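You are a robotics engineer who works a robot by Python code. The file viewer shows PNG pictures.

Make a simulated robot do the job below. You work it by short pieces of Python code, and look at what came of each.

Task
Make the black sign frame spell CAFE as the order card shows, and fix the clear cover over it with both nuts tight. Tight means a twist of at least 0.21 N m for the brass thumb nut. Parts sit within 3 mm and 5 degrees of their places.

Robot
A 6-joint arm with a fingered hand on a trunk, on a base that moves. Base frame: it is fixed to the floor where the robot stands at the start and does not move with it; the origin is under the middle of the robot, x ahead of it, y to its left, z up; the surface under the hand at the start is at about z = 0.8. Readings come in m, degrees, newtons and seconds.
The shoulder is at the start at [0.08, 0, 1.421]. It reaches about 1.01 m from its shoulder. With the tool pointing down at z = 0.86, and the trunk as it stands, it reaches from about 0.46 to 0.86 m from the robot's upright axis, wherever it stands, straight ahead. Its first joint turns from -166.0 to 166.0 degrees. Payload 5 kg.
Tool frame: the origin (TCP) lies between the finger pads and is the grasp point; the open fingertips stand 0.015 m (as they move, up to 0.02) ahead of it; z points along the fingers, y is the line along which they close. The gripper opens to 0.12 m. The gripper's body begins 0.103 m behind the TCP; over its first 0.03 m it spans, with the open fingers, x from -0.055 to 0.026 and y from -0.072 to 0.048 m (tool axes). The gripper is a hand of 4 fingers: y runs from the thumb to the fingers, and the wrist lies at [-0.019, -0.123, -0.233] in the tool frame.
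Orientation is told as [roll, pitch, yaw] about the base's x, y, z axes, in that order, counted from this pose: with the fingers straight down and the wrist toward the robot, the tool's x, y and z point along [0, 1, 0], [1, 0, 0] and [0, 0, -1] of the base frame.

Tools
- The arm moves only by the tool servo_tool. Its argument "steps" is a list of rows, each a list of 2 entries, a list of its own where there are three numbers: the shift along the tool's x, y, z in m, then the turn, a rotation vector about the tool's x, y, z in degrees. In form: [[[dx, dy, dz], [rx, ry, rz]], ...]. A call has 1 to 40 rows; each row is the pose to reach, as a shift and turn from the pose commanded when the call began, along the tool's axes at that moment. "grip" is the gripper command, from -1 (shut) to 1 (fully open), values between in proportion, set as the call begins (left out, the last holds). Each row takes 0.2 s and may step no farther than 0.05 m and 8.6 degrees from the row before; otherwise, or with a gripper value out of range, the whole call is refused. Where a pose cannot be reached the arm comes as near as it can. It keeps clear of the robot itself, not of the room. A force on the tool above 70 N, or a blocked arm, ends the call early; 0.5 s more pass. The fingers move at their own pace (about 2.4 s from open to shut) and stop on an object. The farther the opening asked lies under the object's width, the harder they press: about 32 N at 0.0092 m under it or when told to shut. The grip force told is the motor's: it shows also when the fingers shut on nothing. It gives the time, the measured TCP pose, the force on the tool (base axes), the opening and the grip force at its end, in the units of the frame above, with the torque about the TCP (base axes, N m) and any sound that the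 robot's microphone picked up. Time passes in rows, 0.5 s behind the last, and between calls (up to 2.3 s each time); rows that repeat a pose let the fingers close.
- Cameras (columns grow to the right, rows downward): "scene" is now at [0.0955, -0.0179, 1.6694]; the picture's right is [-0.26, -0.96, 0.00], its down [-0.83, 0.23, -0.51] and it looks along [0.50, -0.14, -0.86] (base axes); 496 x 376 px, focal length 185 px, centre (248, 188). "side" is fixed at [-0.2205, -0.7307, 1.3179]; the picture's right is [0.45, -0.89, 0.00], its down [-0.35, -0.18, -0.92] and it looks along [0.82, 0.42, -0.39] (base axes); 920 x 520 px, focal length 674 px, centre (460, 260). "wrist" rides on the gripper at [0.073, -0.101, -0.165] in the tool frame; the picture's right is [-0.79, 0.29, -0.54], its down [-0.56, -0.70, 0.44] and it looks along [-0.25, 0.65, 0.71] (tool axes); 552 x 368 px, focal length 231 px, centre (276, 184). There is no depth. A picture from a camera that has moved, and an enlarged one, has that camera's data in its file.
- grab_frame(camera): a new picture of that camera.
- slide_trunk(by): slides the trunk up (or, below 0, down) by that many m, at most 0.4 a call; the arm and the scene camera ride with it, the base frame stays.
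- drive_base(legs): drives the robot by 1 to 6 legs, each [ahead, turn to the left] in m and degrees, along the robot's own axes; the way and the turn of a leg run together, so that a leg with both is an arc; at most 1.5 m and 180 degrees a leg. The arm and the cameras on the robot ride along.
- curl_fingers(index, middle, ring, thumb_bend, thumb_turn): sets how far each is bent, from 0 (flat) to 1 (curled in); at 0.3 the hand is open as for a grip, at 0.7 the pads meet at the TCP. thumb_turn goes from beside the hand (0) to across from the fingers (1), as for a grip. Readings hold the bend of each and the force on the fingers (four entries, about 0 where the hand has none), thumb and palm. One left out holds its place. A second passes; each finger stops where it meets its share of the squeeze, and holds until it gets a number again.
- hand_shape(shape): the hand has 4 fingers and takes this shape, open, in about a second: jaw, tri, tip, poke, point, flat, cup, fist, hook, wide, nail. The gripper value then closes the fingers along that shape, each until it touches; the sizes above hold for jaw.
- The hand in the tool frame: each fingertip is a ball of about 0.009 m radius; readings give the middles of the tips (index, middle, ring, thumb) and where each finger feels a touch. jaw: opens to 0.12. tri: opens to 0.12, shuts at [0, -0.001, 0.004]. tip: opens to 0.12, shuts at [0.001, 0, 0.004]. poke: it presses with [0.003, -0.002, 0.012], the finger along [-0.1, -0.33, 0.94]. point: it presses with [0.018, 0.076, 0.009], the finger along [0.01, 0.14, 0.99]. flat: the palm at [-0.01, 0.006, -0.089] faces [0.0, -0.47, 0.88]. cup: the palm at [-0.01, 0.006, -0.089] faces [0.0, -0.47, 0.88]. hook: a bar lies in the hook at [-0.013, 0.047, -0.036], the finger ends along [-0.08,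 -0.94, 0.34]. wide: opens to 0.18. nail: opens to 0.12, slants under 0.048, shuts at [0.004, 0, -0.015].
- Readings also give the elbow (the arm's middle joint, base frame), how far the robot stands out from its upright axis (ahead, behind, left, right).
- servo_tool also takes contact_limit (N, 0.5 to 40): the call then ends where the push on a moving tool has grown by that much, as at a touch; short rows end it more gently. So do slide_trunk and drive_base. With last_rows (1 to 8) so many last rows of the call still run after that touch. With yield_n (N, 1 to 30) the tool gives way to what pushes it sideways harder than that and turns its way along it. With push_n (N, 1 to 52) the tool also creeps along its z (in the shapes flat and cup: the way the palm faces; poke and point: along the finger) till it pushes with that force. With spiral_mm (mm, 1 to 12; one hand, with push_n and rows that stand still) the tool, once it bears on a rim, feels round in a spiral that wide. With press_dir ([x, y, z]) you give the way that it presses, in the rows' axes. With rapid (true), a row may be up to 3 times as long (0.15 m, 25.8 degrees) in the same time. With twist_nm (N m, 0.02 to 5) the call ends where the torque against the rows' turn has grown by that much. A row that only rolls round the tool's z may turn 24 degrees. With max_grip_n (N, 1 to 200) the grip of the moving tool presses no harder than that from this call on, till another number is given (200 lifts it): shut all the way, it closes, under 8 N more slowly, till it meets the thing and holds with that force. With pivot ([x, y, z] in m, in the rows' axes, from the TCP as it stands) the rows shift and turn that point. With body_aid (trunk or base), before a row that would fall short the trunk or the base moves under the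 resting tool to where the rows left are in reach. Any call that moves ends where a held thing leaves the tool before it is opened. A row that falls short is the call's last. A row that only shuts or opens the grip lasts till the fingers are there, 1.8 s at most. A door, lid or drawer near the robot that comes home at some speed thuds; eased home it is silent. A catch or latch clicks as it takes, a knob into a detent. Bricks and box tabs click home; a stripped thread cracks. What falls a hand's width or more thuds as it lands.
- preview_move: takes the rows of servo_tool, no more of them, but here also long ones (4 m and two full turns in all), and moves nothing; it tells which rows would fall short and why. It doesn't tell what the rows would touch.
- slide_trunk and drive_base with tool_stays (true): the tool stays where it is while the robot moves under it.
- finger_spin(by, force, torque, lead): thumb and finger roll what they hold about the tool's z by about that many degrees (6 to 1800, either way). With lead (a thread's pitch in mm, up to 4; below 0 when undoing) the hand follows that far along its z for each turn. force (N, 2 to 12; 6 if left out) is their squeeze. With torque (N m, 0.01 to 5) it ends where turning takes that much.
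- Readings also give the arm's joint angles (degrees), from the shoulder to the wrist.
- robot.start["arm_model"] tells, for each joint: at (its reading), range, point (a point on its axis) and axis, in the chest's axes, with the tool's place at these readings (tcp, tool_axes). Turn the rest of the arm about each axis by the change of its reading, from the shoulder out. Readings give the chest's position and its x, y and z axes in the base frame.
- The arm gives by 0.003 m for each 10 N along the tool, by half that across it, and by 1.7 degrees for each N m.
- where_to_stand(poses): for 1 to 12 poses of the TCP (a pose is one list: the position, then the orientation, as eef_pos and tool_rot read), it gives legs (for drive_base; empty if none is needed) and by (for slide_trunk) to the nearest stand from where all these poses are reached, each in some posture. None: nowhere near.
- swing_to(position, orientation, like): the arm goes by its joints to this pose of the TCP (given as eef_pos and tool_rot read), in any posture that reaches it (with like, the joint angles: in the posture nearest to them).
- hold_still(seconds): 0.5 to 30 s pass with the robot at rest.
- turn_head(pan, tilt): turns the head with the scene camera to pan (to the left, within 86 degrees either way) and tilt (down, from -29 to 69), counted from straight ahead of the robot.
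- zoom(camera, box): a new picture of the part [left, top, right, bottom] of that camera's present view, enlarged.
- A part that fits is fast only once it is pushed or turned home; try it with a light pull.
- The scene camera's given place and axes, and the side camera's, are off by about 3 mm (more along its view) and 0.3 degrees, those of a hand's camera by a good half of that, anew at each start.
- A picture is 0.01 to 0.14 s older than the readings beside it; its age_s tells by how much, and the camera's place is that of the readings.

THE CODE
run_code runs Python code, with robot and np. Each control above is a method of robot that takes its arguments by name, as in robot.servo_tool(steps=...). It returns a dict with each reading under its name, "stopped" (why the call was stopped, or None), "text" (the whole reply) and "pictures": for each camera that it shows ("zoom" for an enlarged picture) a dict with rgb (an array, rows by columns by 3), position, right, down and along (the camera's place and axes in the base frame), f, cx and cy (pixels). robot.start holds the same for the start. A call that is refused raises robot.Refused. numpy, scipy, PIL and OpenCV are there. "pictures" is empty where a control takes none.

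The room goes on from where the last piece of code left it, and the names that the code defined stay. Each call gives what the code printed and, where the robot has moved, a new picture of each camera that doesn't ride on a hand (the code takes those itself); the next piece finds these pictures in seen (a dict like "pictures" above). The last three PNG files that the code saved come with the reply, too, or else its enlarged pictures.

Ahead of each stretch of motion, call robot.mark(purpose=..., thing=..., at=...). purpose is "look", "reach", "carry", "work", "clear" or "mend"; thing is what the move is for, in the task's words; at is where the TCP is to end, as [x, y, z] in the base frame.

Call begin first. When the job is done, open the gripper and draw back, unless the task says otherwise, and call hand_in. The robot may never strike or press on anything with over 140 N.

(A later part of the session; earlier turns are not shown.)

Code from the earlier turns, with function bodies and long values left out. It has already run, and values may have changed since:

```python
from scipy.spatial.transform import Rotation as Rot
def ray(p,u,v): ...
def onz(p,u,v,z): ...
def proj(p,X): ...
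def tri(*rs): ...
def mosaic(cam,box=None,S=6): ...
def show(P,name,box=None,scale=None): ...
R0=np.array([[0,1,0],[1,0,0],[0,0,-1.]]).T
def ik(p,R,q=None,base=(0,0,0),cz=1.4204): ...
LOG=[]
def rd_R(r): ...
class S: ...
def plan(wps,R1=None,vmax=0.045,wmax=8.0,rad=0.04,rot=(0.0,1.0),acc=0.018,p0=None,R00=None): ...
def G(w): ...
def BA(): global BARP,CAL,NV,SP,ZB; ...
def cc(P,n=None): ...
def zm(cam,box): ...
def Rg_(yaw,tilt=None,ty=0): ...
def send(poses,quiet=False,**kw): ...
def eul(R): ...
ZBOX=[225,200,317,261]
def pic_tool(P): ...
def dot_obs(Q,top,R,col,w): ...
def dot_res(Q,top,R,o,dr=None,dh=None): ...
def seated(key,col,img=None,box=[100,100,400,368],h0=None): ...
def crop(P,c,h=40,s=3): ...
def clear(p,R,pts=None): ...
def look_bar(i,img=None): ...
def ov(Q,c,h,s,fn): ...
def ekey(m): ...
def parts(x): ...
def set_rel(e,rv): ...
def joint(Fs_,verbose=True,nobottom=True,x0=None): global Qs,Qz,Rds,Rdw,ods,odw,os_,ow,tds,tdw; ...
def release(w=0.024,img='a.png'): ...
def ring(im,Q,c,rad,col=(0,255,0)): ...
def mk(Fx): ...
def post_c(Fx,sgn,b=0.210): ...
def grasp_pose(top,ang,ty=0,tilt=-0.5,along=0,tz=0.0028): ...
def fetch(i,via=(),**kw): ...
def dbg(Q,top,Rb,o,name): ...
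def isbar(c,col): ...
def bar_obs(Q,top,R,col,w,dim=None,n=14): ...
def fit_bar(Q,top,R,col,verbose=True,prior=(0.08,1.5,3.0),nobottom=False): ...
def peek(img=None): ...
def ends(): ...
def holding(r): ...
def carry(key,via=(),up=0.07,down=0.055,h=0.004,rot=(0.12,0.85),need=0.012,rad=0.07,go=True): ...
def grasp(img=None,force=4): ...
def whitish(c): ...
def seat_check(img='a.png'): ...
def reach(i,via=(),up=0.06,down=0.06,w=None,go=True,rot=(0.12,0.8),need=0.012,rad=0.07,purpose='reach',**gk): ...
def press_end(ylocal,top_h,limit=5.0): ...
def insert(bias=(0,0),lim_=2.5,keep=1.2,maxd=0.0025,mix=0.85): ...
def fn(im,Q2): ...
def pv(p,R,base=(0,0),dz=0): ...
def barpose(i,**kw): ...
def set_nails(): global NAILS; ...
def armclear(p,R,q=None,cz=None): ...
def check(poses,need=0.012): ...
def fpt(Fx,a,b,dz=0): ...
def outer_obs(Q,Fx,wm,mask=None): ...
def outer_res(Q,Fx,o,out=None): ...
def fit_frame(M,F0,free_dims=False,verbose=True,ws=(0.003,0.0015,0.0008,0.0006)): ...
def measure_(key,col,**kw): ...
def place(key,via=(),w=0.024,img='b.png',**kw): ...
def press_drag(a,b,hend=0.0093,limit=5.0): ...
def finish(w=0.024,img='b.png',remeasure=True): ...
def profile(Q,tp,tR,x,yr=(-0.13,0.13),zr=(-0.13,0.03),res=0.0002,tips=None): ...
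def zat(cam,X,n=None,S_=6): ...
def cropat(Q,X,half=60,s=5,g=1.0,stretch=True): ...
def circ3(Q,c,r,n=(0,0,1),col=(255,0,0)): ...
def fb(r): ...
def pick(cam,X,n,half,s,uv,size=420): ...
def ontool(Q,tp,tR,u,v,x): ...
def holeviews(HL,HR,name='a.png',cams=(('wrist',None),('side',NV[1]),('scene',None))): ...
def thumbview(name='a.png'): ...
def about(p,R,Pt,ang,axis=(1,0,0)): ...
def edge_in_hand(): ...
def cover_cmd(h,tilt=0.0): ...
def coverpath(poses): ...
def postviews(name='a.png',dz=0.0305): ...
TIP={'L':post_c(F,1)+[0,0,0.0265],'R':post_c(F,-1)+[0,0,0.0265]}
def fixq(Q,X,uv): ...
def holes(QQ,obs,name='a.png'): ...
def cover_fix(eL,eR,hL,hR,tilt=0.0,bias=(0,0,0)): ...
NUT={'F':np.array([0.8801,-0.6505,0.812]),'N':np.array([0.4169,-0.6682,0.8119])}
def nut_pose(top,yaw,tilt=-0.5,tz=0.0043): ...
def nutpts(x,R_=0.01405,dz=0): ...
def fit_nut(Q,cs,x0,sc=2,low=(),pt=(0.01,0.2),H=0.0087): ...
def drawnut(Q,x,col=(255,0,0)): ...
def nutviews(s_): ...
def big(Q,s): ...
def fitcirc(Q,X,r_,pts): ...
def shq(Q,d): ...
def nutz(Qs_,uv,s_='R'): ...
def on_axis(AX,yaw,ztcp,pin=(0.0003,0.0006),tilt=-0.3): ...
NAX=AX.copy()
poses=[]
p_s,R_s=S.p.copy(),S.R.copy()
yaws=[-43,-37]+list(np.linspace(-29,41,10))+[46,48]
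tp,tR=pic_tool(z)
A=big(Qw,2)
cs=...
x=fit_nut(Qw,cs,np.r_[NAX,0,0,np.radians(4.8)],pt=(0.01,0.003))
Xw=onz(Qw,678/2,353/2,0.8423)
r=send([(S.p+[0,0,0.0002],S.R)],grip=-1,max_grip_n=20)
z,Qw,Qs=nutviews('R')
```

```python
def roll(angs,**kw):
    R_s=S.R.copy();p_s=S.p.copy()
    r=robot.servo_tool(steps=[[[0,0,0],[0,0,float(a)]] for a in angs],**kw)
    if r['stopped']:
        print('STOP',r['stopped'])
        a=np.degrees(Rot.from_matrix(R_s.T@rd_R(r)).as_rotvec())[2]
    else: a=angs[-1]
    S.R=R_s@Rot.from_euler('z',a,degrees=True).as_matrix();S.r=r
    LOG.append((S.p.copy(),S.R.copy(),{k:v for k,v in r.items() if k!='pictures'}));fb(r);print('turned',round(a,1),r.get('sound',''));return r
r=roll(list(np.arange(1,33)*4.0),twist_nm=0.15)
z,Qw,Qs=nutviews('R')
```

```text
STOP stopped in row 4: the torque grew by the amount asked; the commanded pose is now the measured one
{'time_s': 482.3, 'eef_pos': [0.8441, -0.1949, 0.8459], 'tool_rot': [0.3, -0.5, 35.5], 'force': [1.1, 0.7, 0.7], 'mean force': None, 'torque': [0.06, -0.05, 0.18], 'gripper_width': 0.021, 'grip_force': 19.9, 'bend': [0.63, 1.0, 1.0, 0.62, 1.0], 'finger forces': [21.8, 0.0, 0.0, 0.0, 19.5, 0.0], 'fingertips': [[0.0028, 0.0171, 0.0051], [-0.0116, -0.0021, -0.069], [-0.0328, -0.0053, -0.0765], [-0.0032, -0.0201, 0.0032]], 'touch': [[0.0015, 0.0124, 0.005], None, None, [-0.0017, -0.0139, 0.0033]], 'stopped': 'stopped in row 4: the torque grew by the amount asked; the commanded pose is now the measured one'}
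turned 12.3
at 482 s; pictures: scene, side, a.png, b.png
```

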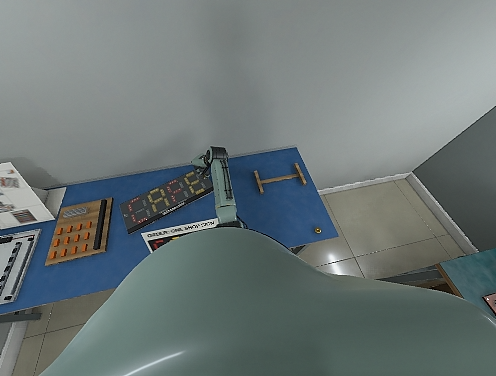

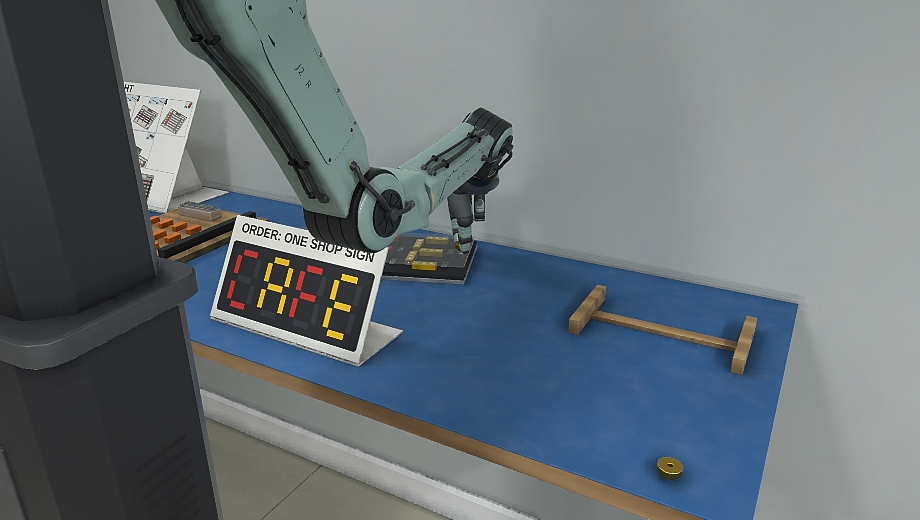

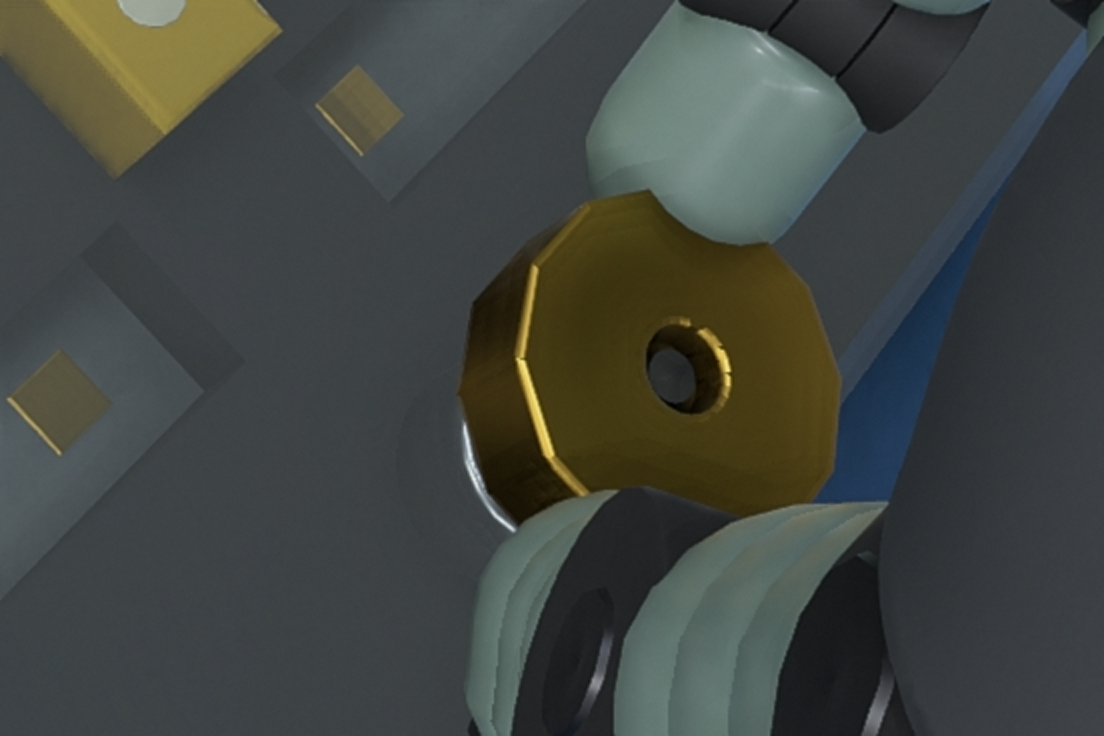

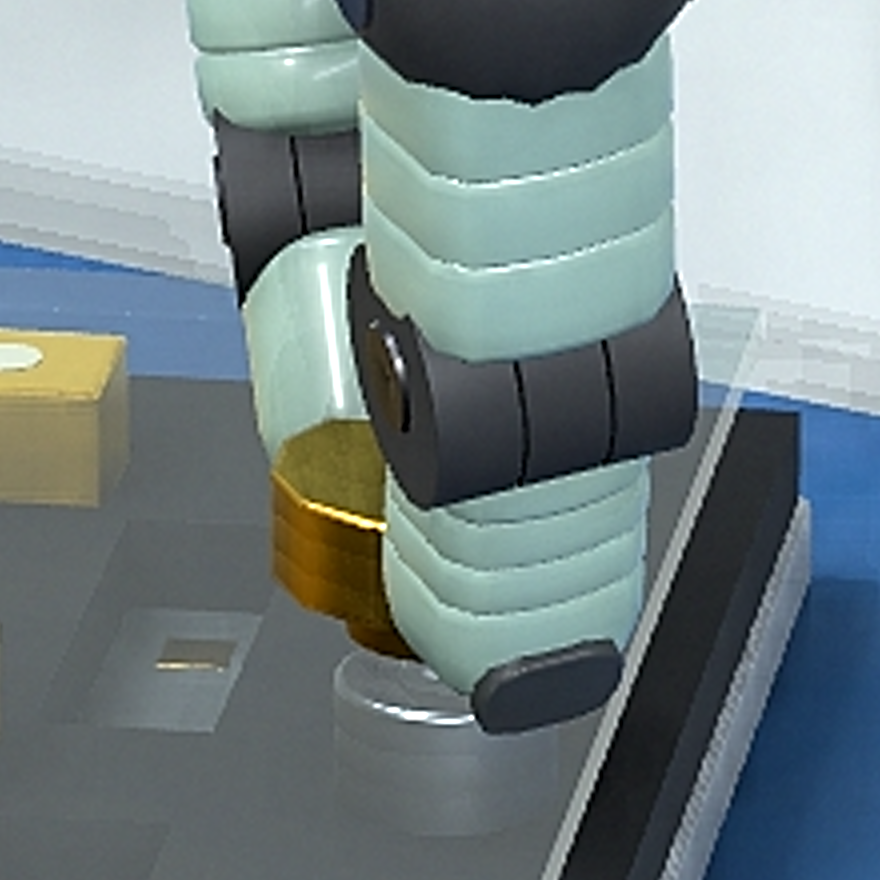

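```python
def phase(Qw,cs,z0=0.8415): return fit_nut(Qw,cs,np.r_[TIP[S.post][:2]+[-0.001,0],z0,0,0,np.radians(S.ph)],pt=(0.002,0.003))
S.post='R';S.ph=4.8
x=phase(Qw,[(586,203),(533,265),(517,359),(548,457),(809,289),(842,379),(834,469)])
r=roll(list(np.arange(1,16)*2.0),twist_nm=0.11)
z,Qw,Qs=nutviews('R')
```

```text
nut [ 0.8441 -0.1961  0.8398] tilt [-0.09 -0.03] phase 3.0 rms 0.64 sd [0.4  0.04 0.54 0.16 0.16 0.18]
STOP stopped in row 3: the torque grew by the amount asked; the commanded pose is now the measured one
{'time_s': 483.8, 'eef_pos': [0.8426, -0.1942, 0.8456], 'tool_rot': [0.5, -0.5, 31.3], 'force': [-0.4, 2.3, 0.9], 'mean force': None, 'torque': [0.08, 0.0, 0.37], 'gripper_width': 0.0206, 'grip_force': 19.9, 'bend': [0.63, 1.0, 1.0, 0.62, 1.0], 'finger forces': [23.9, 0.1, 0.0, 0.0, 20.4, 0.0], 'fingertips': [[0.001, 0.0183, 0.0047], [-0.0116, -0.0021, -0.069], [-0.0328, -0.0053, -0.0765], [-0.0029, -0.0212, 0.0033]], 'touch': [[-0.0013, 0.0138, 0.005], None, None, [-0.0018, -0.0138, 0.0026]], 'stopped': 'stopped in row 3: the torque grew by the amount asked; the commanded pose is now the measured one'}
turned 4.2
at 484 s; pictures: scene, side, a.png, b.png
```

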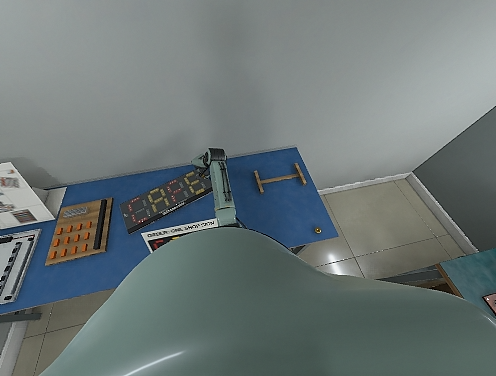

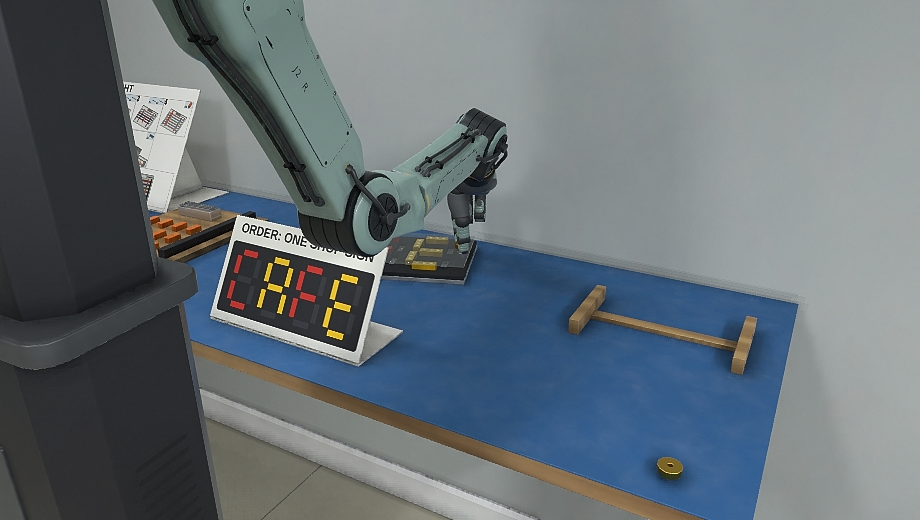

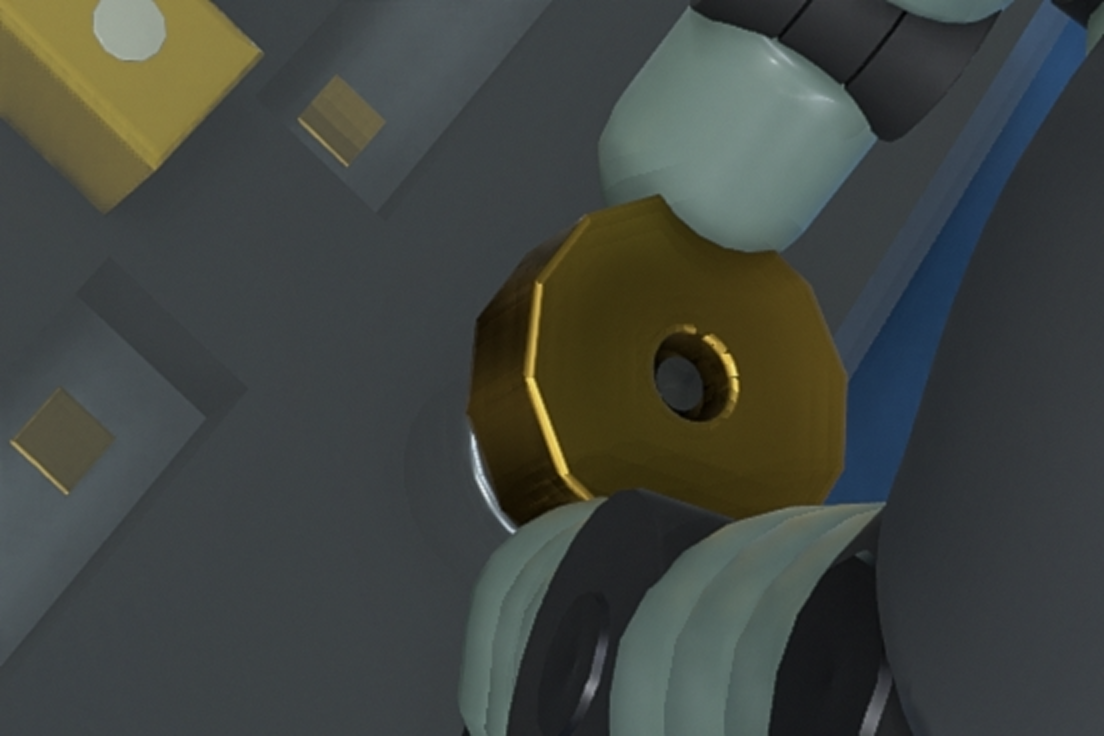

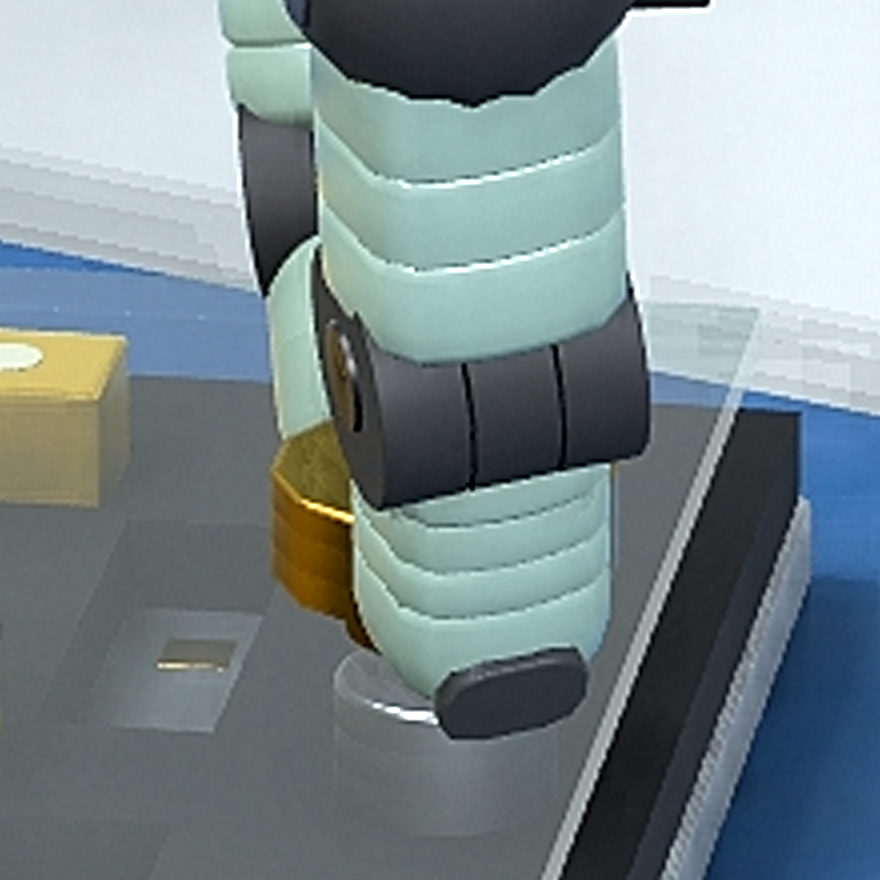

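```python
x=phase(Qw,[(585,214),(537,283),(525,378),(563,477),(809,283),(847,374),(845,465)])
def resync(z=None):
    z=z or zm('wrist',ZBOX);tp,tR=pic_tool(z);Rr=rd_R(S.r)
    S.p=(tp+np.array(S.r['eef_pos']))/2;S.R=Rot.from_rotvec(0.5*Rot.from_matrix(tR@Rr.T).as_rotvec()).as_matrix()@Rr;S.off=np.zeros(3)
resync(z);print(S.p,eul(S.R@R0.T))
for yaw in (-60.8,-30.8,-0.8):
    pg,Rg=nut_pose(NUT['N'],yaw);q,e,c=armclear(pg,Rg,np.array(S.r['joint angles'],float));print(yaw,np.round(q),e,c)
for yaw in (-30,-10,10,30,50,70):
    pg,Rg=nut_pose(TIP['L']+[0,0,0.002],yaw);q,e,c=armclear(pg,Rg,np.array(S.r['joint angles'],float));d=clear(pg,Rg);print(yaw,np.round(q),round(e,4),round(c,3),round(min(d.values()),3))
pg,Rg=nut_pose(NUT['N'],-30.8,tz=0.0038)
ph=pg+[0,0,0.0125]
poses=[(S.p+[0,0,0.001],S.R)]+plan([S.p+[0,0,0.055],pg+[0.004,0.004,0.08],ph],Rg,rad=0.07,rot=(0.1,0.85))
ok=check(poses);print(np.round([p for p,R in poses],4))
```

```text
nut [ 0.8434 -0.1957  0.8411] tilt [-0.03 -0.03] phase 2.7 rms 0.58 sd [0.41 0.05 0.55 0.16 0.16 0.17]
[ 0.8425 -0.1942  0.8454] [ 0.44 -0.53 31.3 ]
-60.8 [ 69.  -6.   0. 110.   5. -66.  -7.] 1.607221942650418e-05 0.27454791129178124
-30.8 [ 77.  -1.   0. 104.  27. -77. -45.] 1.3281604717151568e-07 0.27240913863792227
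-0.8 [ 80.   8.   0.  94.  37. -92. -74.] 2.5997629216065496e-07 0.2868988869464748
-30 [-52.  42.   0.  44. -38. -83.  87.] 0.0 0.157 0.141
-10 [-50.  34.   0.  60. -33. -76.  64.] 0.0 0.133 0.119
10 [-47.  29.   0.  68. -24. -68.  41.] 0.0 0.119 0.105
30 [-43.  27.   0.  72.  -9. -62.  15.] 0.0 0.112 0.096
50 [-38.  28.   0.  70.   8. -61. -13.] 0.0 0.109 0.106
70 [-34.  32.   0.  63.  23. -64. -39.] 0.0 0.112 0.086
rows 20 ik 0.0000 forearm-card 0.096 hand-card 0.123 cam j6min -86 j4min 77 dq 7 every row is in reach
[[ 0.8425 -0.1942  0.8464]
 [ 0.8423 -0.1944  0.8626]
 [ 0.8304 -0.2077  0.8902]
 [ 0.8027 -0.2387  0.8997]
 [ 0.774  -0.2707  0.8996]
 [ 0.7452 -0.3028  0.8993]
 [ 0.7165 -0.3348  0.899 ]
 [ 0.6878 -0.3669  0.8987]
 [ 0.6591 -0.399   0.8984]
 [ 0.6303 -0.431   0.898 ]
 [ 0.6016 -0.4631  0.8977]
 [ 0.5729 -0.4951  0.8974]
 [ 0.5442 -0.5272  0.8971]
 [ 0.5154 -0.5592  0.8968]
 [ 0.4867 -0.5913  0.8964]
 [ 0.458  -0.6233  0.8955]
 [ 0.432  -0.6523  0.8832]
 [ 0.4198 -0.6657  0.8588]
 [ 0.4175 -0.6682  0.8385]
 [ 0.4169 -0.6688  0.8282]]
at 484 s; pictures: scene, side
```

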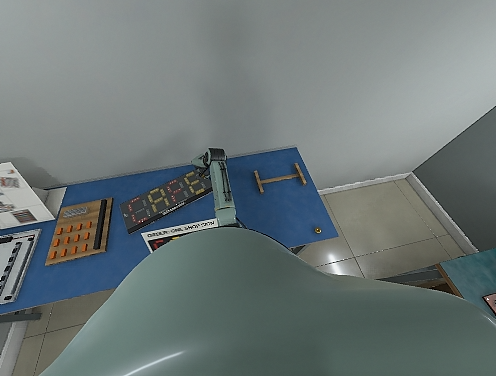

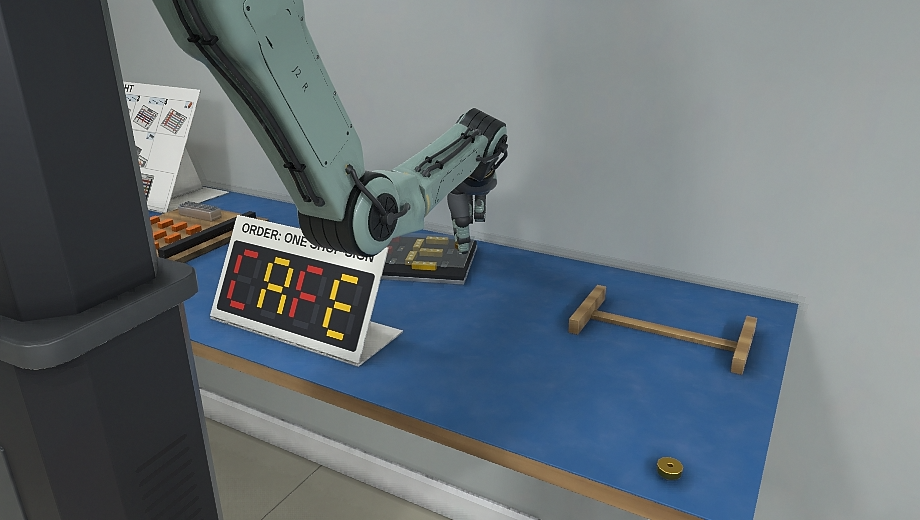

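```python
p_s=S.p.copy()
poses=[(p_s,S.R),(p_s+[0,0,0.005],S.R)]+plan([p_s+[0,0,0.055],pg+[0.004,0.004,0.08],ph],Rg,rad=0.07,rot=(0.1,0.85),p0=p_s+[0,0,0.005])
assert check(poses)
robot.mark(purpose='reach',thing='second brass thumb nut',at=list(map(float,pg)))
r=send(poses,grip=G(0.042),max_grip_n=6);fb(r);print(r.get('sound'))
z=zm('wrist',ZBOX);Q=cc(z);A=big(Q,2);circ3(A,NUT['N'],0.014);circ3(A,NUT['N'],0.0035);show(A,'a.png')
B=cropat(zat('side',TIP['R'],NV[1]),TIP['R']-[0,0,0.008],half=55,s=9);show(B,'b.png')
```

```text
rows 21 ik 0.0000 forearm-card 0.095 hand-card 0.123 cam j6min -86 j4min 77 dq 7 every row is in reach
t 489.5 pos [0.4108, -0.6642, 0.83] rot [0.0, -0.8, -31.4] F [0.7, 0.4, 0.2] w 0.0451 gf 0.2 ff [0.1, 0.0, 0.0, 0.0, 0.0, 0.1] err [-6.1  4.6  1.8] cz 1.4144  
{'time_s': 489.5, 'eef_pos': [0.4108, -0.6642, 0.83], 'tool_rot': [0.0, -0.8, -31.4], 'force': [0.7, 0.4, 0.2], 'mean force': None, 'torque': [0.0, 0.01, -0.01], 'gripper_width': 0.0451, 'grip_force': 0.2, 'bend': [0.55, 0.93, 0.95, 0.55, 1.0], 'finger forces': [0.1, 0.0, 0.0, 0.0, 0.0, 0.1], 'fingertips': [[0.0001, 0.0304, 0.0041], [-0.0109, -0.0055, -0.056], [-0.0333, -0.0079, -0.0663], [-0.0003, -0.0307, 0.0031]], 'touch': None, 'stopped': None}
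None
at 489 s; pictures: scene, side, a.png, b.png
```

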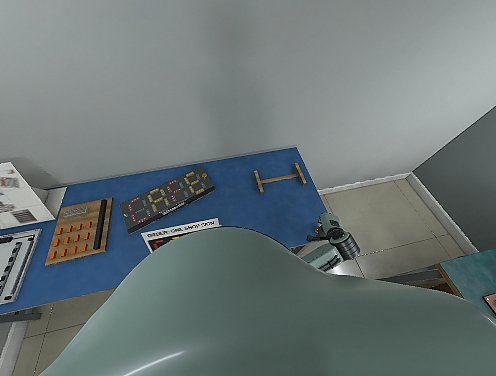

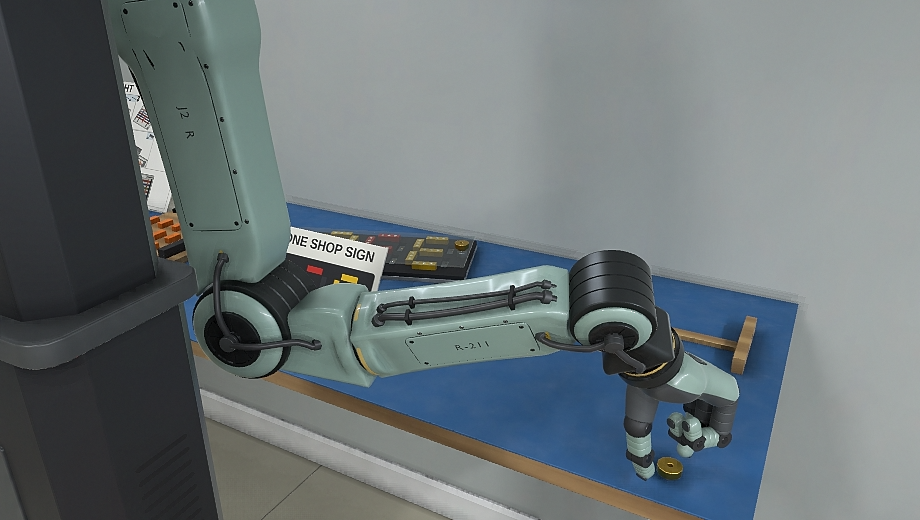

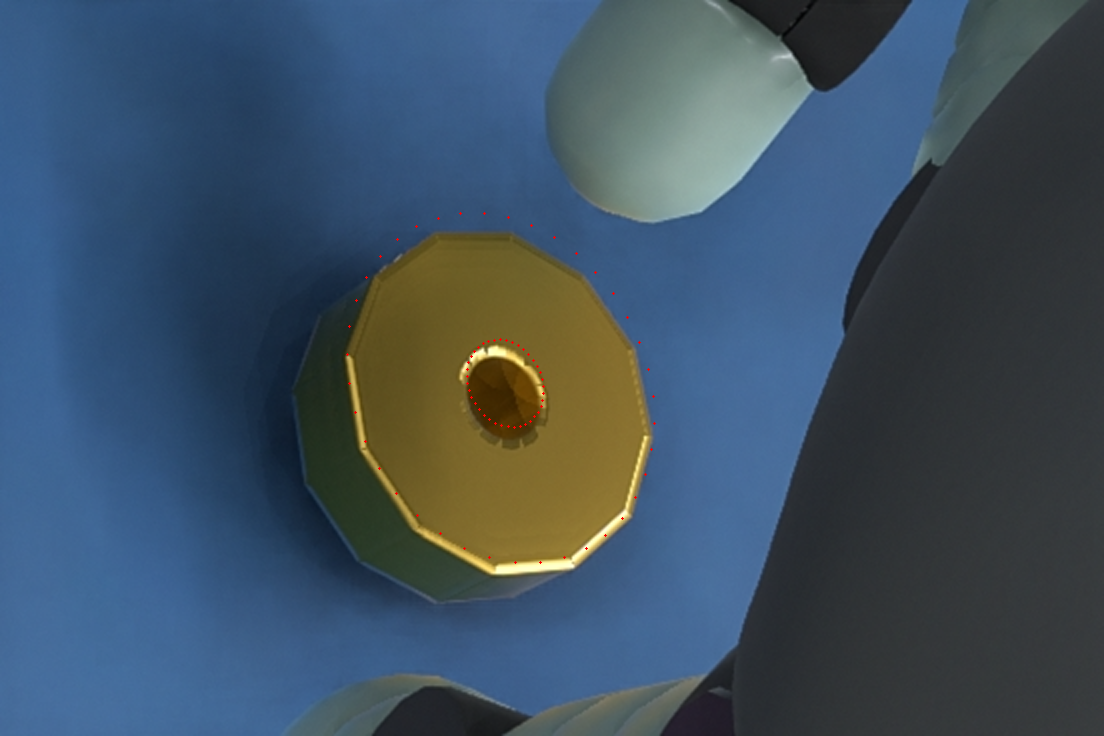

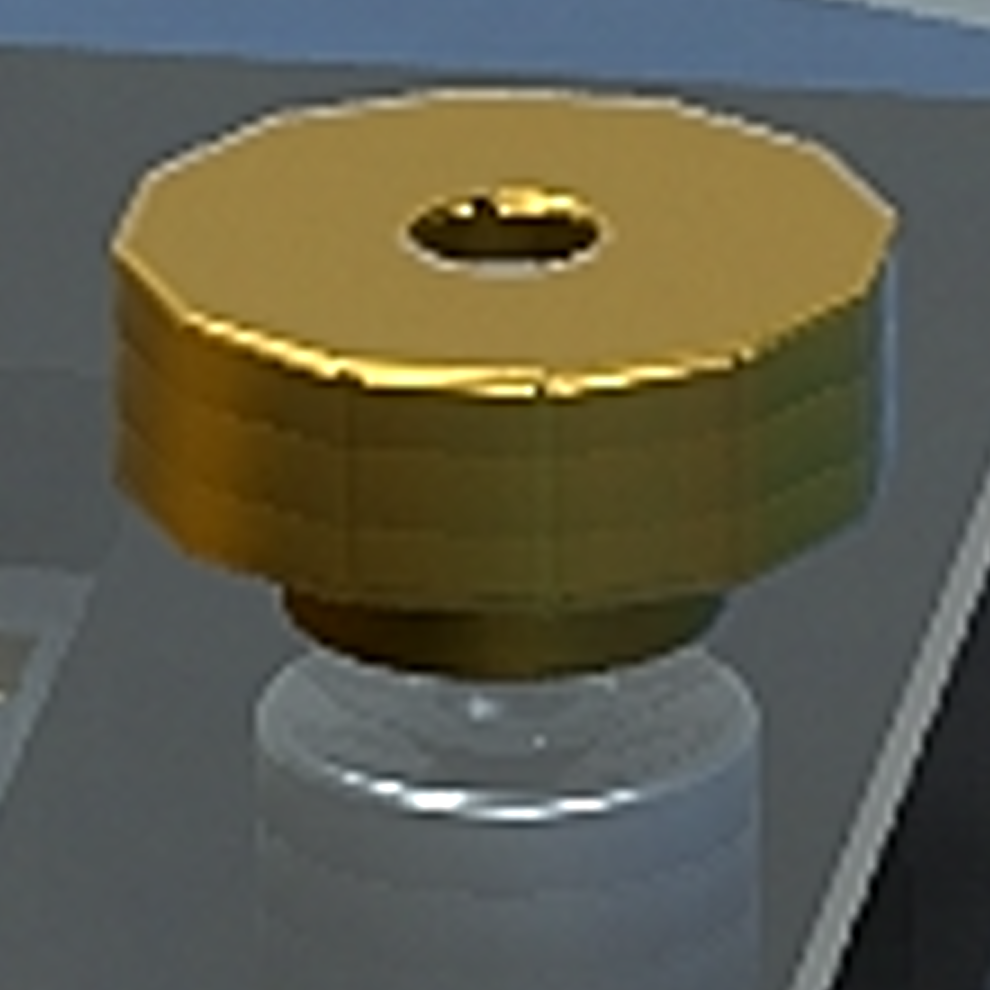

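```python
tp,tR=pic_tool(z)
cs=[(435,233),(514,233),(585,276),(637,350),(652,436),(631,516),(575,570),(494,575),(416,530),(361,450),(346,355),(374,277)]
low=[(293,392),(304,484),(356,561),(433,603),(514,597),(319,315)]
x=fit_nut(Q,cs,np.r_[NUT['N'],0,0,np.radians(-13.8)],low=low,pt=(0.01,0.003))
nt=tR.T@(x[:3]-tp);print('tp',tp,'nut in tool',nt)
Xw=onz(Q,504/2,397/2,0.8119);print(tR.T@(Xw-tp))
print(np.degrees(Rot.from_matrix(tR@S.R.T).as_rotvec()),np.degrees(Rot.from_matrix(rd_R(S.r)@S.R.T).as_rotvec()))
```

```text
nut [ 0.416  -0.6683  0.8111] tilt [0.03 0.04] phase -13.8 rms 0.91 sd [0.1  0.23 0.36 0.15 0.15 0.13]
tp [ 0.41   -0.6633  0.8285] nut in tool [-0.0012  0.0075  0.0175]
[-0.0009  0.0071  0.0167]
[-0.1106 -0.1154 -0.7075] [-0.155  -0.2569 -0.6   ]
at 489 s; pictures: none, as the robot has not moved
```

```python
S.R=Rot.from_rotvec(np.radians([-0.13,-0.18,-0.62])).as_matrix()@S.R;S.p=(tp+np.array(S.r['eef_pos']))/2
Rg=Rg_(-31.0,-0.5)
d=S.R@np.array([-0.0014,0.0061,0.0120])
poses=[(S.p+d*[a,a,b],Rg) for a,b in ((0.7,0.1),(1,0.55),(1,0.9),(1,1))]
r=send(poses)
assert abs(r['force'][2])<2
r=send([(S.p,S.R)],grip=-1,max_grip_n=6);fb(r)
z=zm('wrist',ZBOX);Q=cc(z);show(Q,'a.png',scale=2)
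Qs=cropat(zat('side',NUT['N'],NV[1]),NUT['N']+[0,0,0.0],half=170,s=2);circ3(Qs,NUT['N'],0.014,col=(0,255,0));show(Qs,'b.png')
```

```text
t 490.5 pos [0.4161, -0.6682, 0.8175] rot [-0.2, -0.2, -31.0] F [0.3, -0.1, 0.5] w 0.0451 gf 0.0 ff [0.1, 0.1, 0.1, 0.1, 0.0, 0.0] err [ 1.1 -0.   0.2] cz 1.4144  
t 492.6 pos [0.416, -0.6682, 0.8178] rot [-0.2, -0.2, -31.0] F [0.03, 0.14, 0.18] w 0.0212 gf 5.8 ff [5.4, 0.0, 0.0, 0.1, 5.7, 0.0] err [ 1.  -0.   0.5] cz 1.4144 [[0.0027, 0.0123, 0.0055], None, None, [0.0, -0.0136, 0.0044]] 
{'time_s': 492.6, 'eef_pos': [0.416, -0.6682, 0.8178], 'tool_rot': [-0.2, -0.2, -31.0], 'force': [-0.7, 0.1, 1.7], 'mean force': [0.03, 0.14, 0.18], 'torque': [0.03, 0.03, 0.0], 'gripper_width': 0.0212, 'grip_force': 5.8, 'bend': [0.63, 0.97, 0.99, 0.63, 1.0], 'finger forces': [5.4, 0.0, 0.0, 0.1, 5.7, 0.0], 'fingertips': [[0.0018, 0.02, 0.0047], [-0.0115, -0.0037, -0.0629], [-0.0329, -0.0085, -0.0718], [-0.0004, -0.0226, 0.0038]], 'touch': [[0.0027, 0.0123, 0.0055], None, None, [0.0, -0.0136, 0.0044]], 'stopped': None}
at 493 s; pictures: scene, side, a.png, b.png
```

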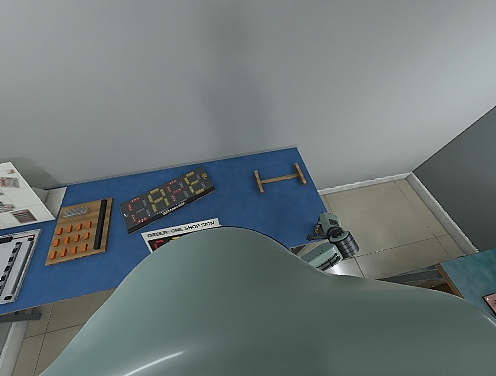

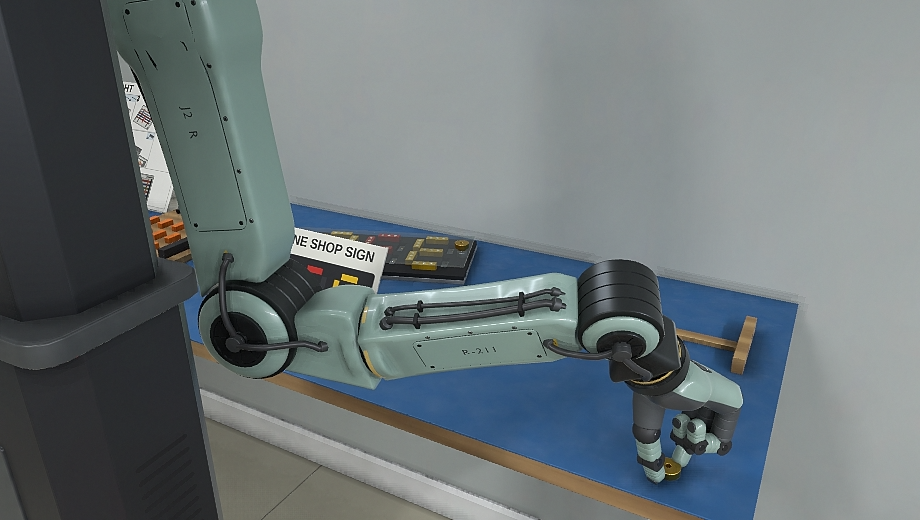

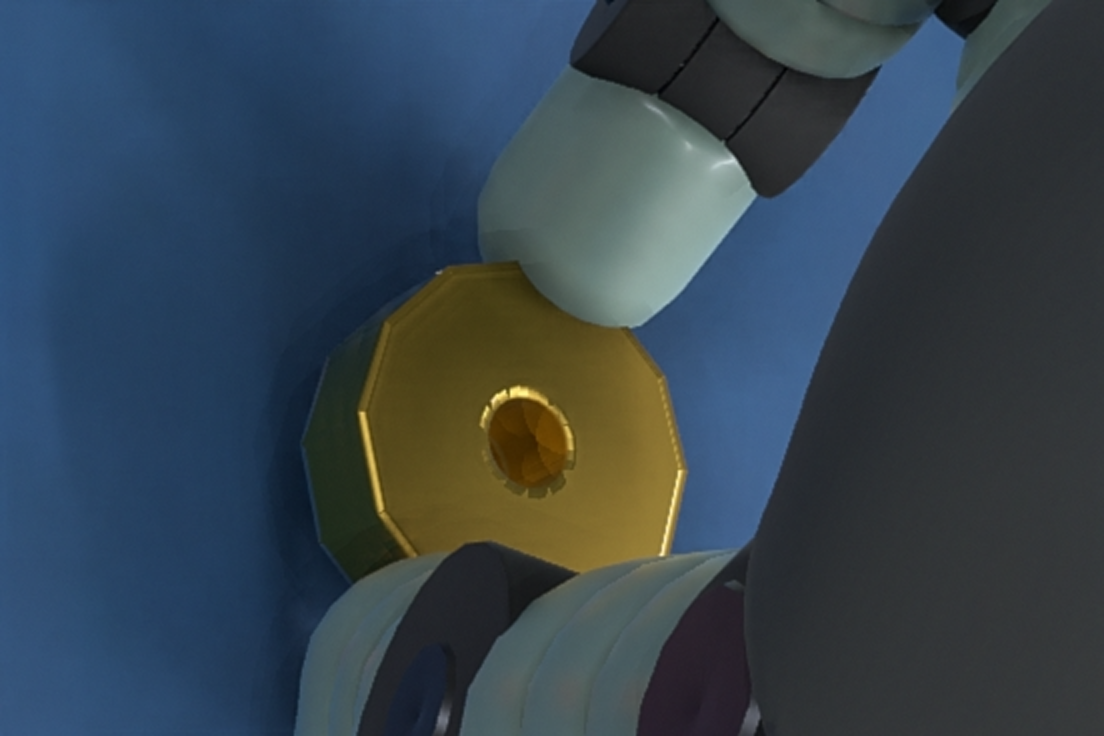

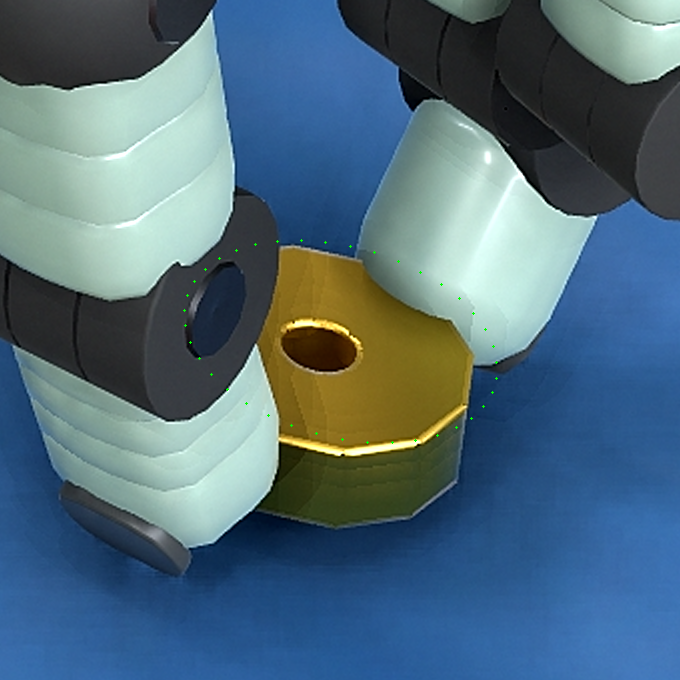

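```python
tp,tR=pic_tool(z)
cs=[(445,267),(383,321),(358,413),(378,513),(666,378),(687,470)]
low=[(302,447),(318,543),(329,360)]
x=fit_nut(Q,cs,np.r_[NUT['N'],0,0,np.radians(-10)],low=low,pt=(0.01,0.05))
print('tp',tp,'nut in tool',tR.T@(x[:3]-tp))
X,e=tri(ray(Q,528/2,442/2),ray(Qs,321,346));print('hole tri',X,e,'in tool',tR.T@(X-tp))
S.nh=(tR.T@(x[:3]-tp)+tR.T@(X-tp))/2;print(S.nh)
Rp=Rg_(40,-0.5);S.off=np.array([0.0,0.0,-0.0003])
pp=TIP['L']+[0,0,0.018]-Rp@S.nh-S.off
poses=plan([S.p+[0,0,0.07],[0.70,-0.36,0.90],[0.745,0.03,0.90],pp+[0,0,0.03],pp],Rp,rad=0.14,rot=(0.08,0.85),acc=0.014,vmax=0.047)
ok=check(poses);print(np.round([p for p,R in poses],4))
q,e,pts=ik(pp,Rp,np.array([-40,27,0,72,0,-62,0.]),base=S.base,cz=1.4144);print(np.round(q),pts)
P_=dict(robot.grab_frame(camera='side')['pictures']['side']);print(proj(P_,pts),proj(P_,TIP['L']))
P_=dict(robot.grab_frame(camera='scene')['pictures']['scene']);print(proj(P_,pts),proj(P_,TIP['L']))
```

```text
nut [ 0.4146 -0.6689  0.8118] tilt [-1.27  0.03] phase -9.7 rms 0.87 sd [0.17 0.37 0.59 0.42 0.45 0.22]
tp [ 0.4153 -0.6696  0.8184] nut in tool [ 0.0003 -0.0011  0.0065]
hole tri [ 0.4138 -0.6673  0.8135] [0.000496197352367576, 0.0004961973523674089] in tool [ 0.0013 -0.0026  0.0048]
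[ 0.0008 -0.0018  0.0057]
rows 26 ik 0.0000 forearm-card 0.119 hand-card 0.104 body j6min -85 j4min 73 dq 6 every row is in reach
[[ 0.415  -0.6682  0.8311]
 [ 0.4204 -0.6623  0.8567]
 [ 0.4439 -0.6369  0.878 ]
 [ 0.4745 -0.6038  0.8876]
 [ 0.5057 -0.5701  0.8913]
 [ 0.5371 -0.5362  0.8928]
 [ 0.5684 -0.5023  0.8942]
 [ 0.5997 -0.4685  0.8955]
 [ 0.6297 -0.4334  0.8969]
 [ 0.6561 -0.3956  0.898 ]
 [ 0.6781 -0.3551  0.8989]
 [ 0.6955 -0.3124  0.8995]
 [ 0.7081 -0.268   0.8999]
 [ 0.7158 -0.2225  0.9   ]
 [ 0.7211 -0.1767  0.9   ]
 [ 0.7264 -0.1309  0.9   ]
 [ 0.7315 -0.085   0.9   ]
 [ 0.7353 -0.039   0.8998]
 [ 0.7373  0.0071  0.8994]
 [ 0.7369  0.0533  0.8987]
 [ 0.7335  0.0993  0.8976]
 [ 0.7274  0.14    0.8959]
 [ 0.7223  0.1723  0.8919]
 [ 0.7186  0.1956  0.8845]
 [ 0.717   0.2055  0.8724]
 [ 0.717   0.2056  0.8641]]
[-40.  27.   0.  74.  -1. -63.   1.] [[ 0.2111 -0.2588  1.5195]
 [ 0.2111 -0.2587  1.4145]
 [ 0.3768 -0.114   1.0697]
 [ 0.4628 -0.0389  1.0523]
 [ 0.6337  0.1103  1.096 ]
 [ 0.6664  0.1378  1.0405]]
[[ 138.4737 -341.083 ]
 [ 164.2904 -165.7725]
 [ 237.402   187.768 ]
 [ 243.0322  176.6122]
 [ 245.4519  115.1991]
 [ 250.7658  142.015 ]] [254.5816 232.735 ]
[[228.2523 334.6568]
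 [236.9319 318.7711]
 [184.173  258.5213]
 [160.5942 238.96  ]
 [110.0965 198.4056]
 [112.7785 199.4487]] [125.1975 213.1171]
at 493 s; pictures: scene, side
```

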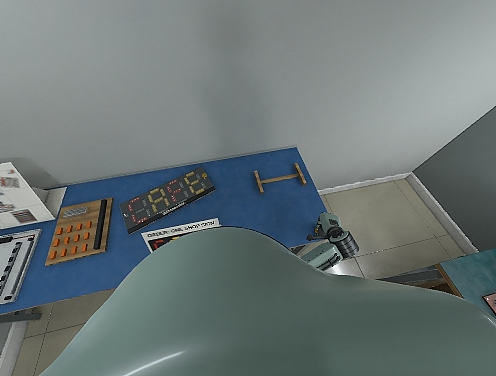

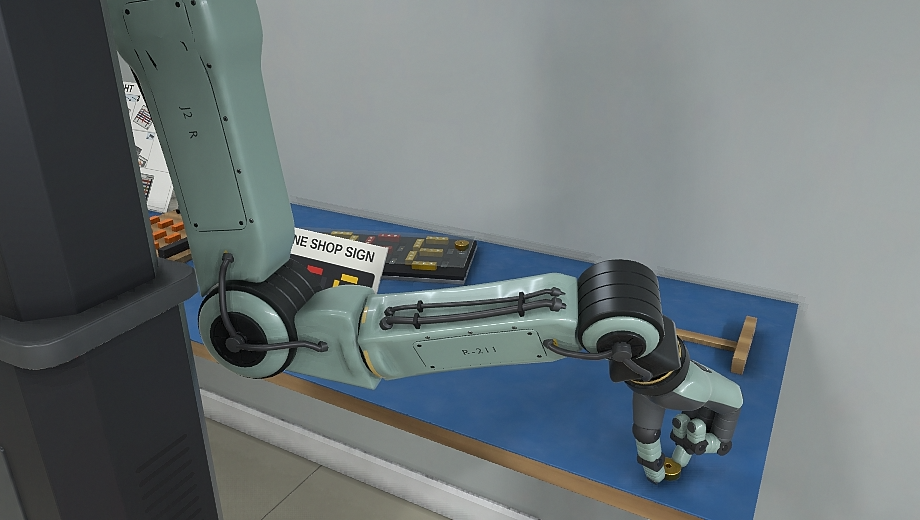

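```python
robot.mark(purpose='carry',thing='second brass thumb nut',at=list(map(float,pp-[0,0,0.011])))
r=send([(S.p+[0,0,0.004],S.R),(S.p+[0,0,0.011],S.R)]);fb(r)
z2=zm('wrist',ZBOX);Q2=cc(z2);show(Q2,'a.png',scale=2)
```

```text
t 493.5 pos [0.4163, -0.668, 0.8287] rot [-0.2, -0.2, -31.0] F [-0.1, 0.4, 0.8] w 0.0224 gf 5.9 ff [5.4, 0.1, 0.0, 0.0, 5.4, 0.0] err [1.3 0.2 0.4] cz 1.4144 [[0.0017, 0.0119, 0.0044], None, None, [-0.0001, -0.0136, 0.0049]] 
{'time_s': 493.5, 'eef_pos': [0.4163, -0.668, 0.8287], 'tool_rot': [-0.2, -0.2, -31.0], 'force': [-0.1, 0.4, 0.8], 'mean force': None, 'torque': [0.0, 0.01, 0.05], 'gripper_width': 0.0224, 'grip_force': 5.9, 'bend': [0.63, 1.0, 1.0, 0.63, 1.0], 'finger forces': [5.4, 0.1, 0.0, 0.0, 5.4, 0.0], 'fingertips': [[0.0018, 0.02, 0.0047], [-0.0105, -0.0029, -0.069], [-0.0325, -0.0046, -0.0777], [0.0001, -0.0204, 0.0031]], 'touch': [[0.0017, 0.0119, 0.0044], None, None, [-0.0001, -0.0136, 0.0049]], 'stopped': None}
at 493 s; pictures: scene, side, a.png
```

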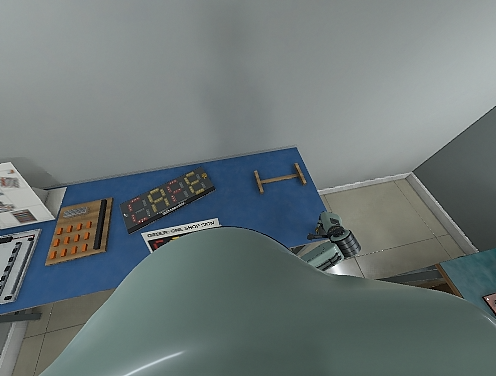

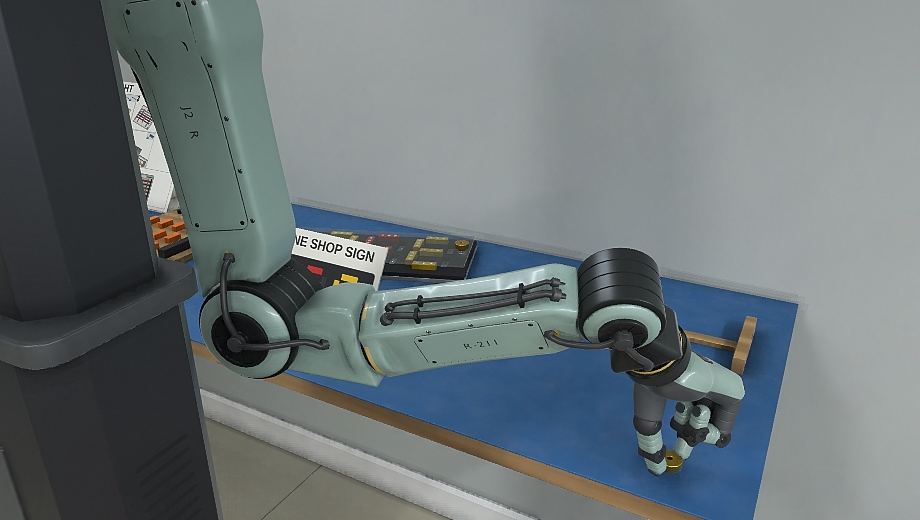

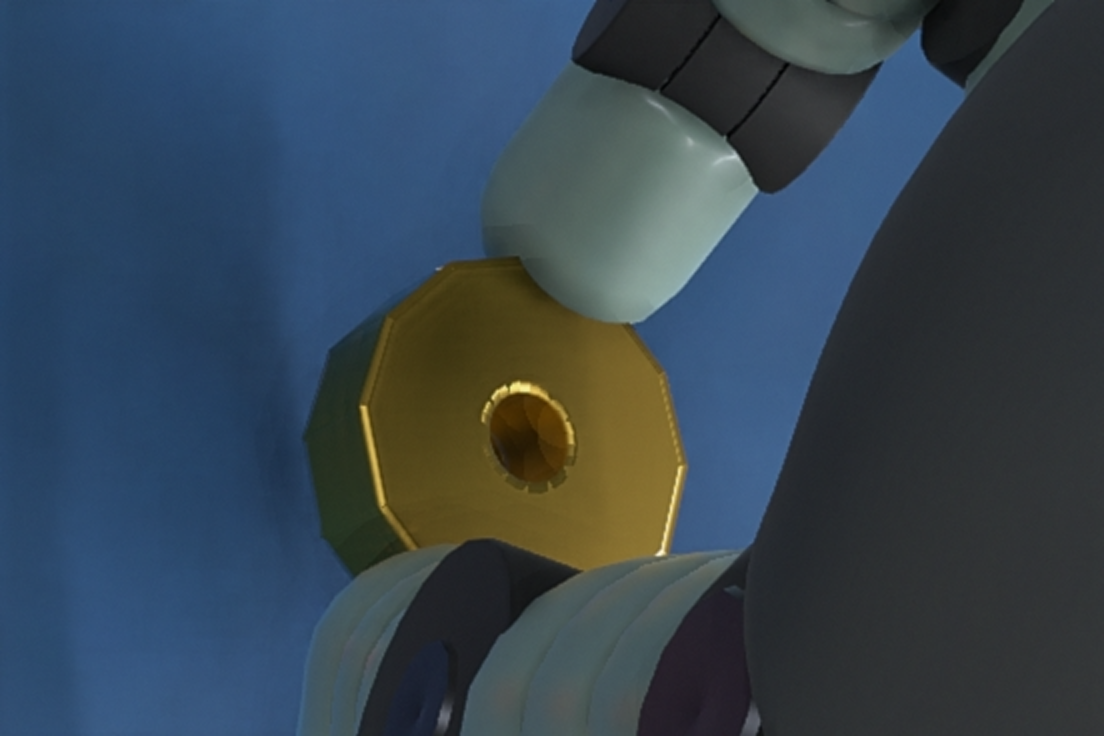

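```python
S.nh=np.array([0.0006,-0.0012,0.0057])
Rp=Rg_(45,-0.5);S.off=np.array([0.0005,0.0,0.0])
pp=TIP['L']+[0,0,0.021]-Rp@S.nh-S.off
poses=plan([S.p+[0,0,0.05],[0.70,-0.36,0.90],[0.745,0.03,0.90],pp+[0,0,0.03],pp],Rp,rad=0.14,rot=(0.06,0.85),acc=0.014,vmax=0.047)
assert check(poses)
r=send(poses);fb(r)
z=zm('wrist',[215,205,307,266]);Qw=cc(z);tp,tR=pic_tool(z)
A=big(Qw,2);C0=TIP['L']-[0,0,0.0165];circ3(A,C0,0.009,col=(0,255,255));circ3(A,C0,0.003,col=(255,0,255));show(A,'a.png')
W_=cc(mosaic('wrist',[150,120,400,330],S=4));show(W_,'b.png')
```

```text
rows 26 ik 0.0000 forearm-card 0.117 hand-card 0.104 body j6min -84 j4min 73 dq 6 every row is in reach
t 499.0 pos [0.7202, 0.2051, 0.8669] rot [0.3, -0.4, 44.8] F [-0.1, 1.0, -0.2] w 0.0228 gf 5.7 ff [5.3, 0.1, 0.1, 0.0, 5.2, 0.1] err [ 4.3 -0.4  0.1] cz 1.4144 [[0.0016, 0.0133, 0.0042], None, None, [0.0009, -0.0124, 0.0046]] 
{'time_s': 499.0, 'eef_pos': [0.7202, 0.2051, 0.8669], 'tool_rot': [0.3, -0.4, 44.8], 'force': [-0.1, 1.0, -0.2], 'mean force': None, 'torque': [0.03, -0.03, -0.03], 'gripper_width': 0.0228, 'grip_force': 5.7, 'bend': [0.63, 1.0, 1.0, 0.63, 1.0], 'finger forces': [5.3, 0.1, 0.1, 0.0, 5.2, 0.1], 'fingertips': [[0.0018, 0.02, 0.0047], [-0.0105, -0.0029, -0.069], [-0.0325, -0.0046, -0.0777], [0.0007, -0.0206, 0.0033]], 'touch': [[0.0016, 0.0133, 0.0042], None, None, [0.0009, -0.0124, 0.0046]], 'stopped': None}
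at 499 s; pictures: scene, side, a.png, b.png
```

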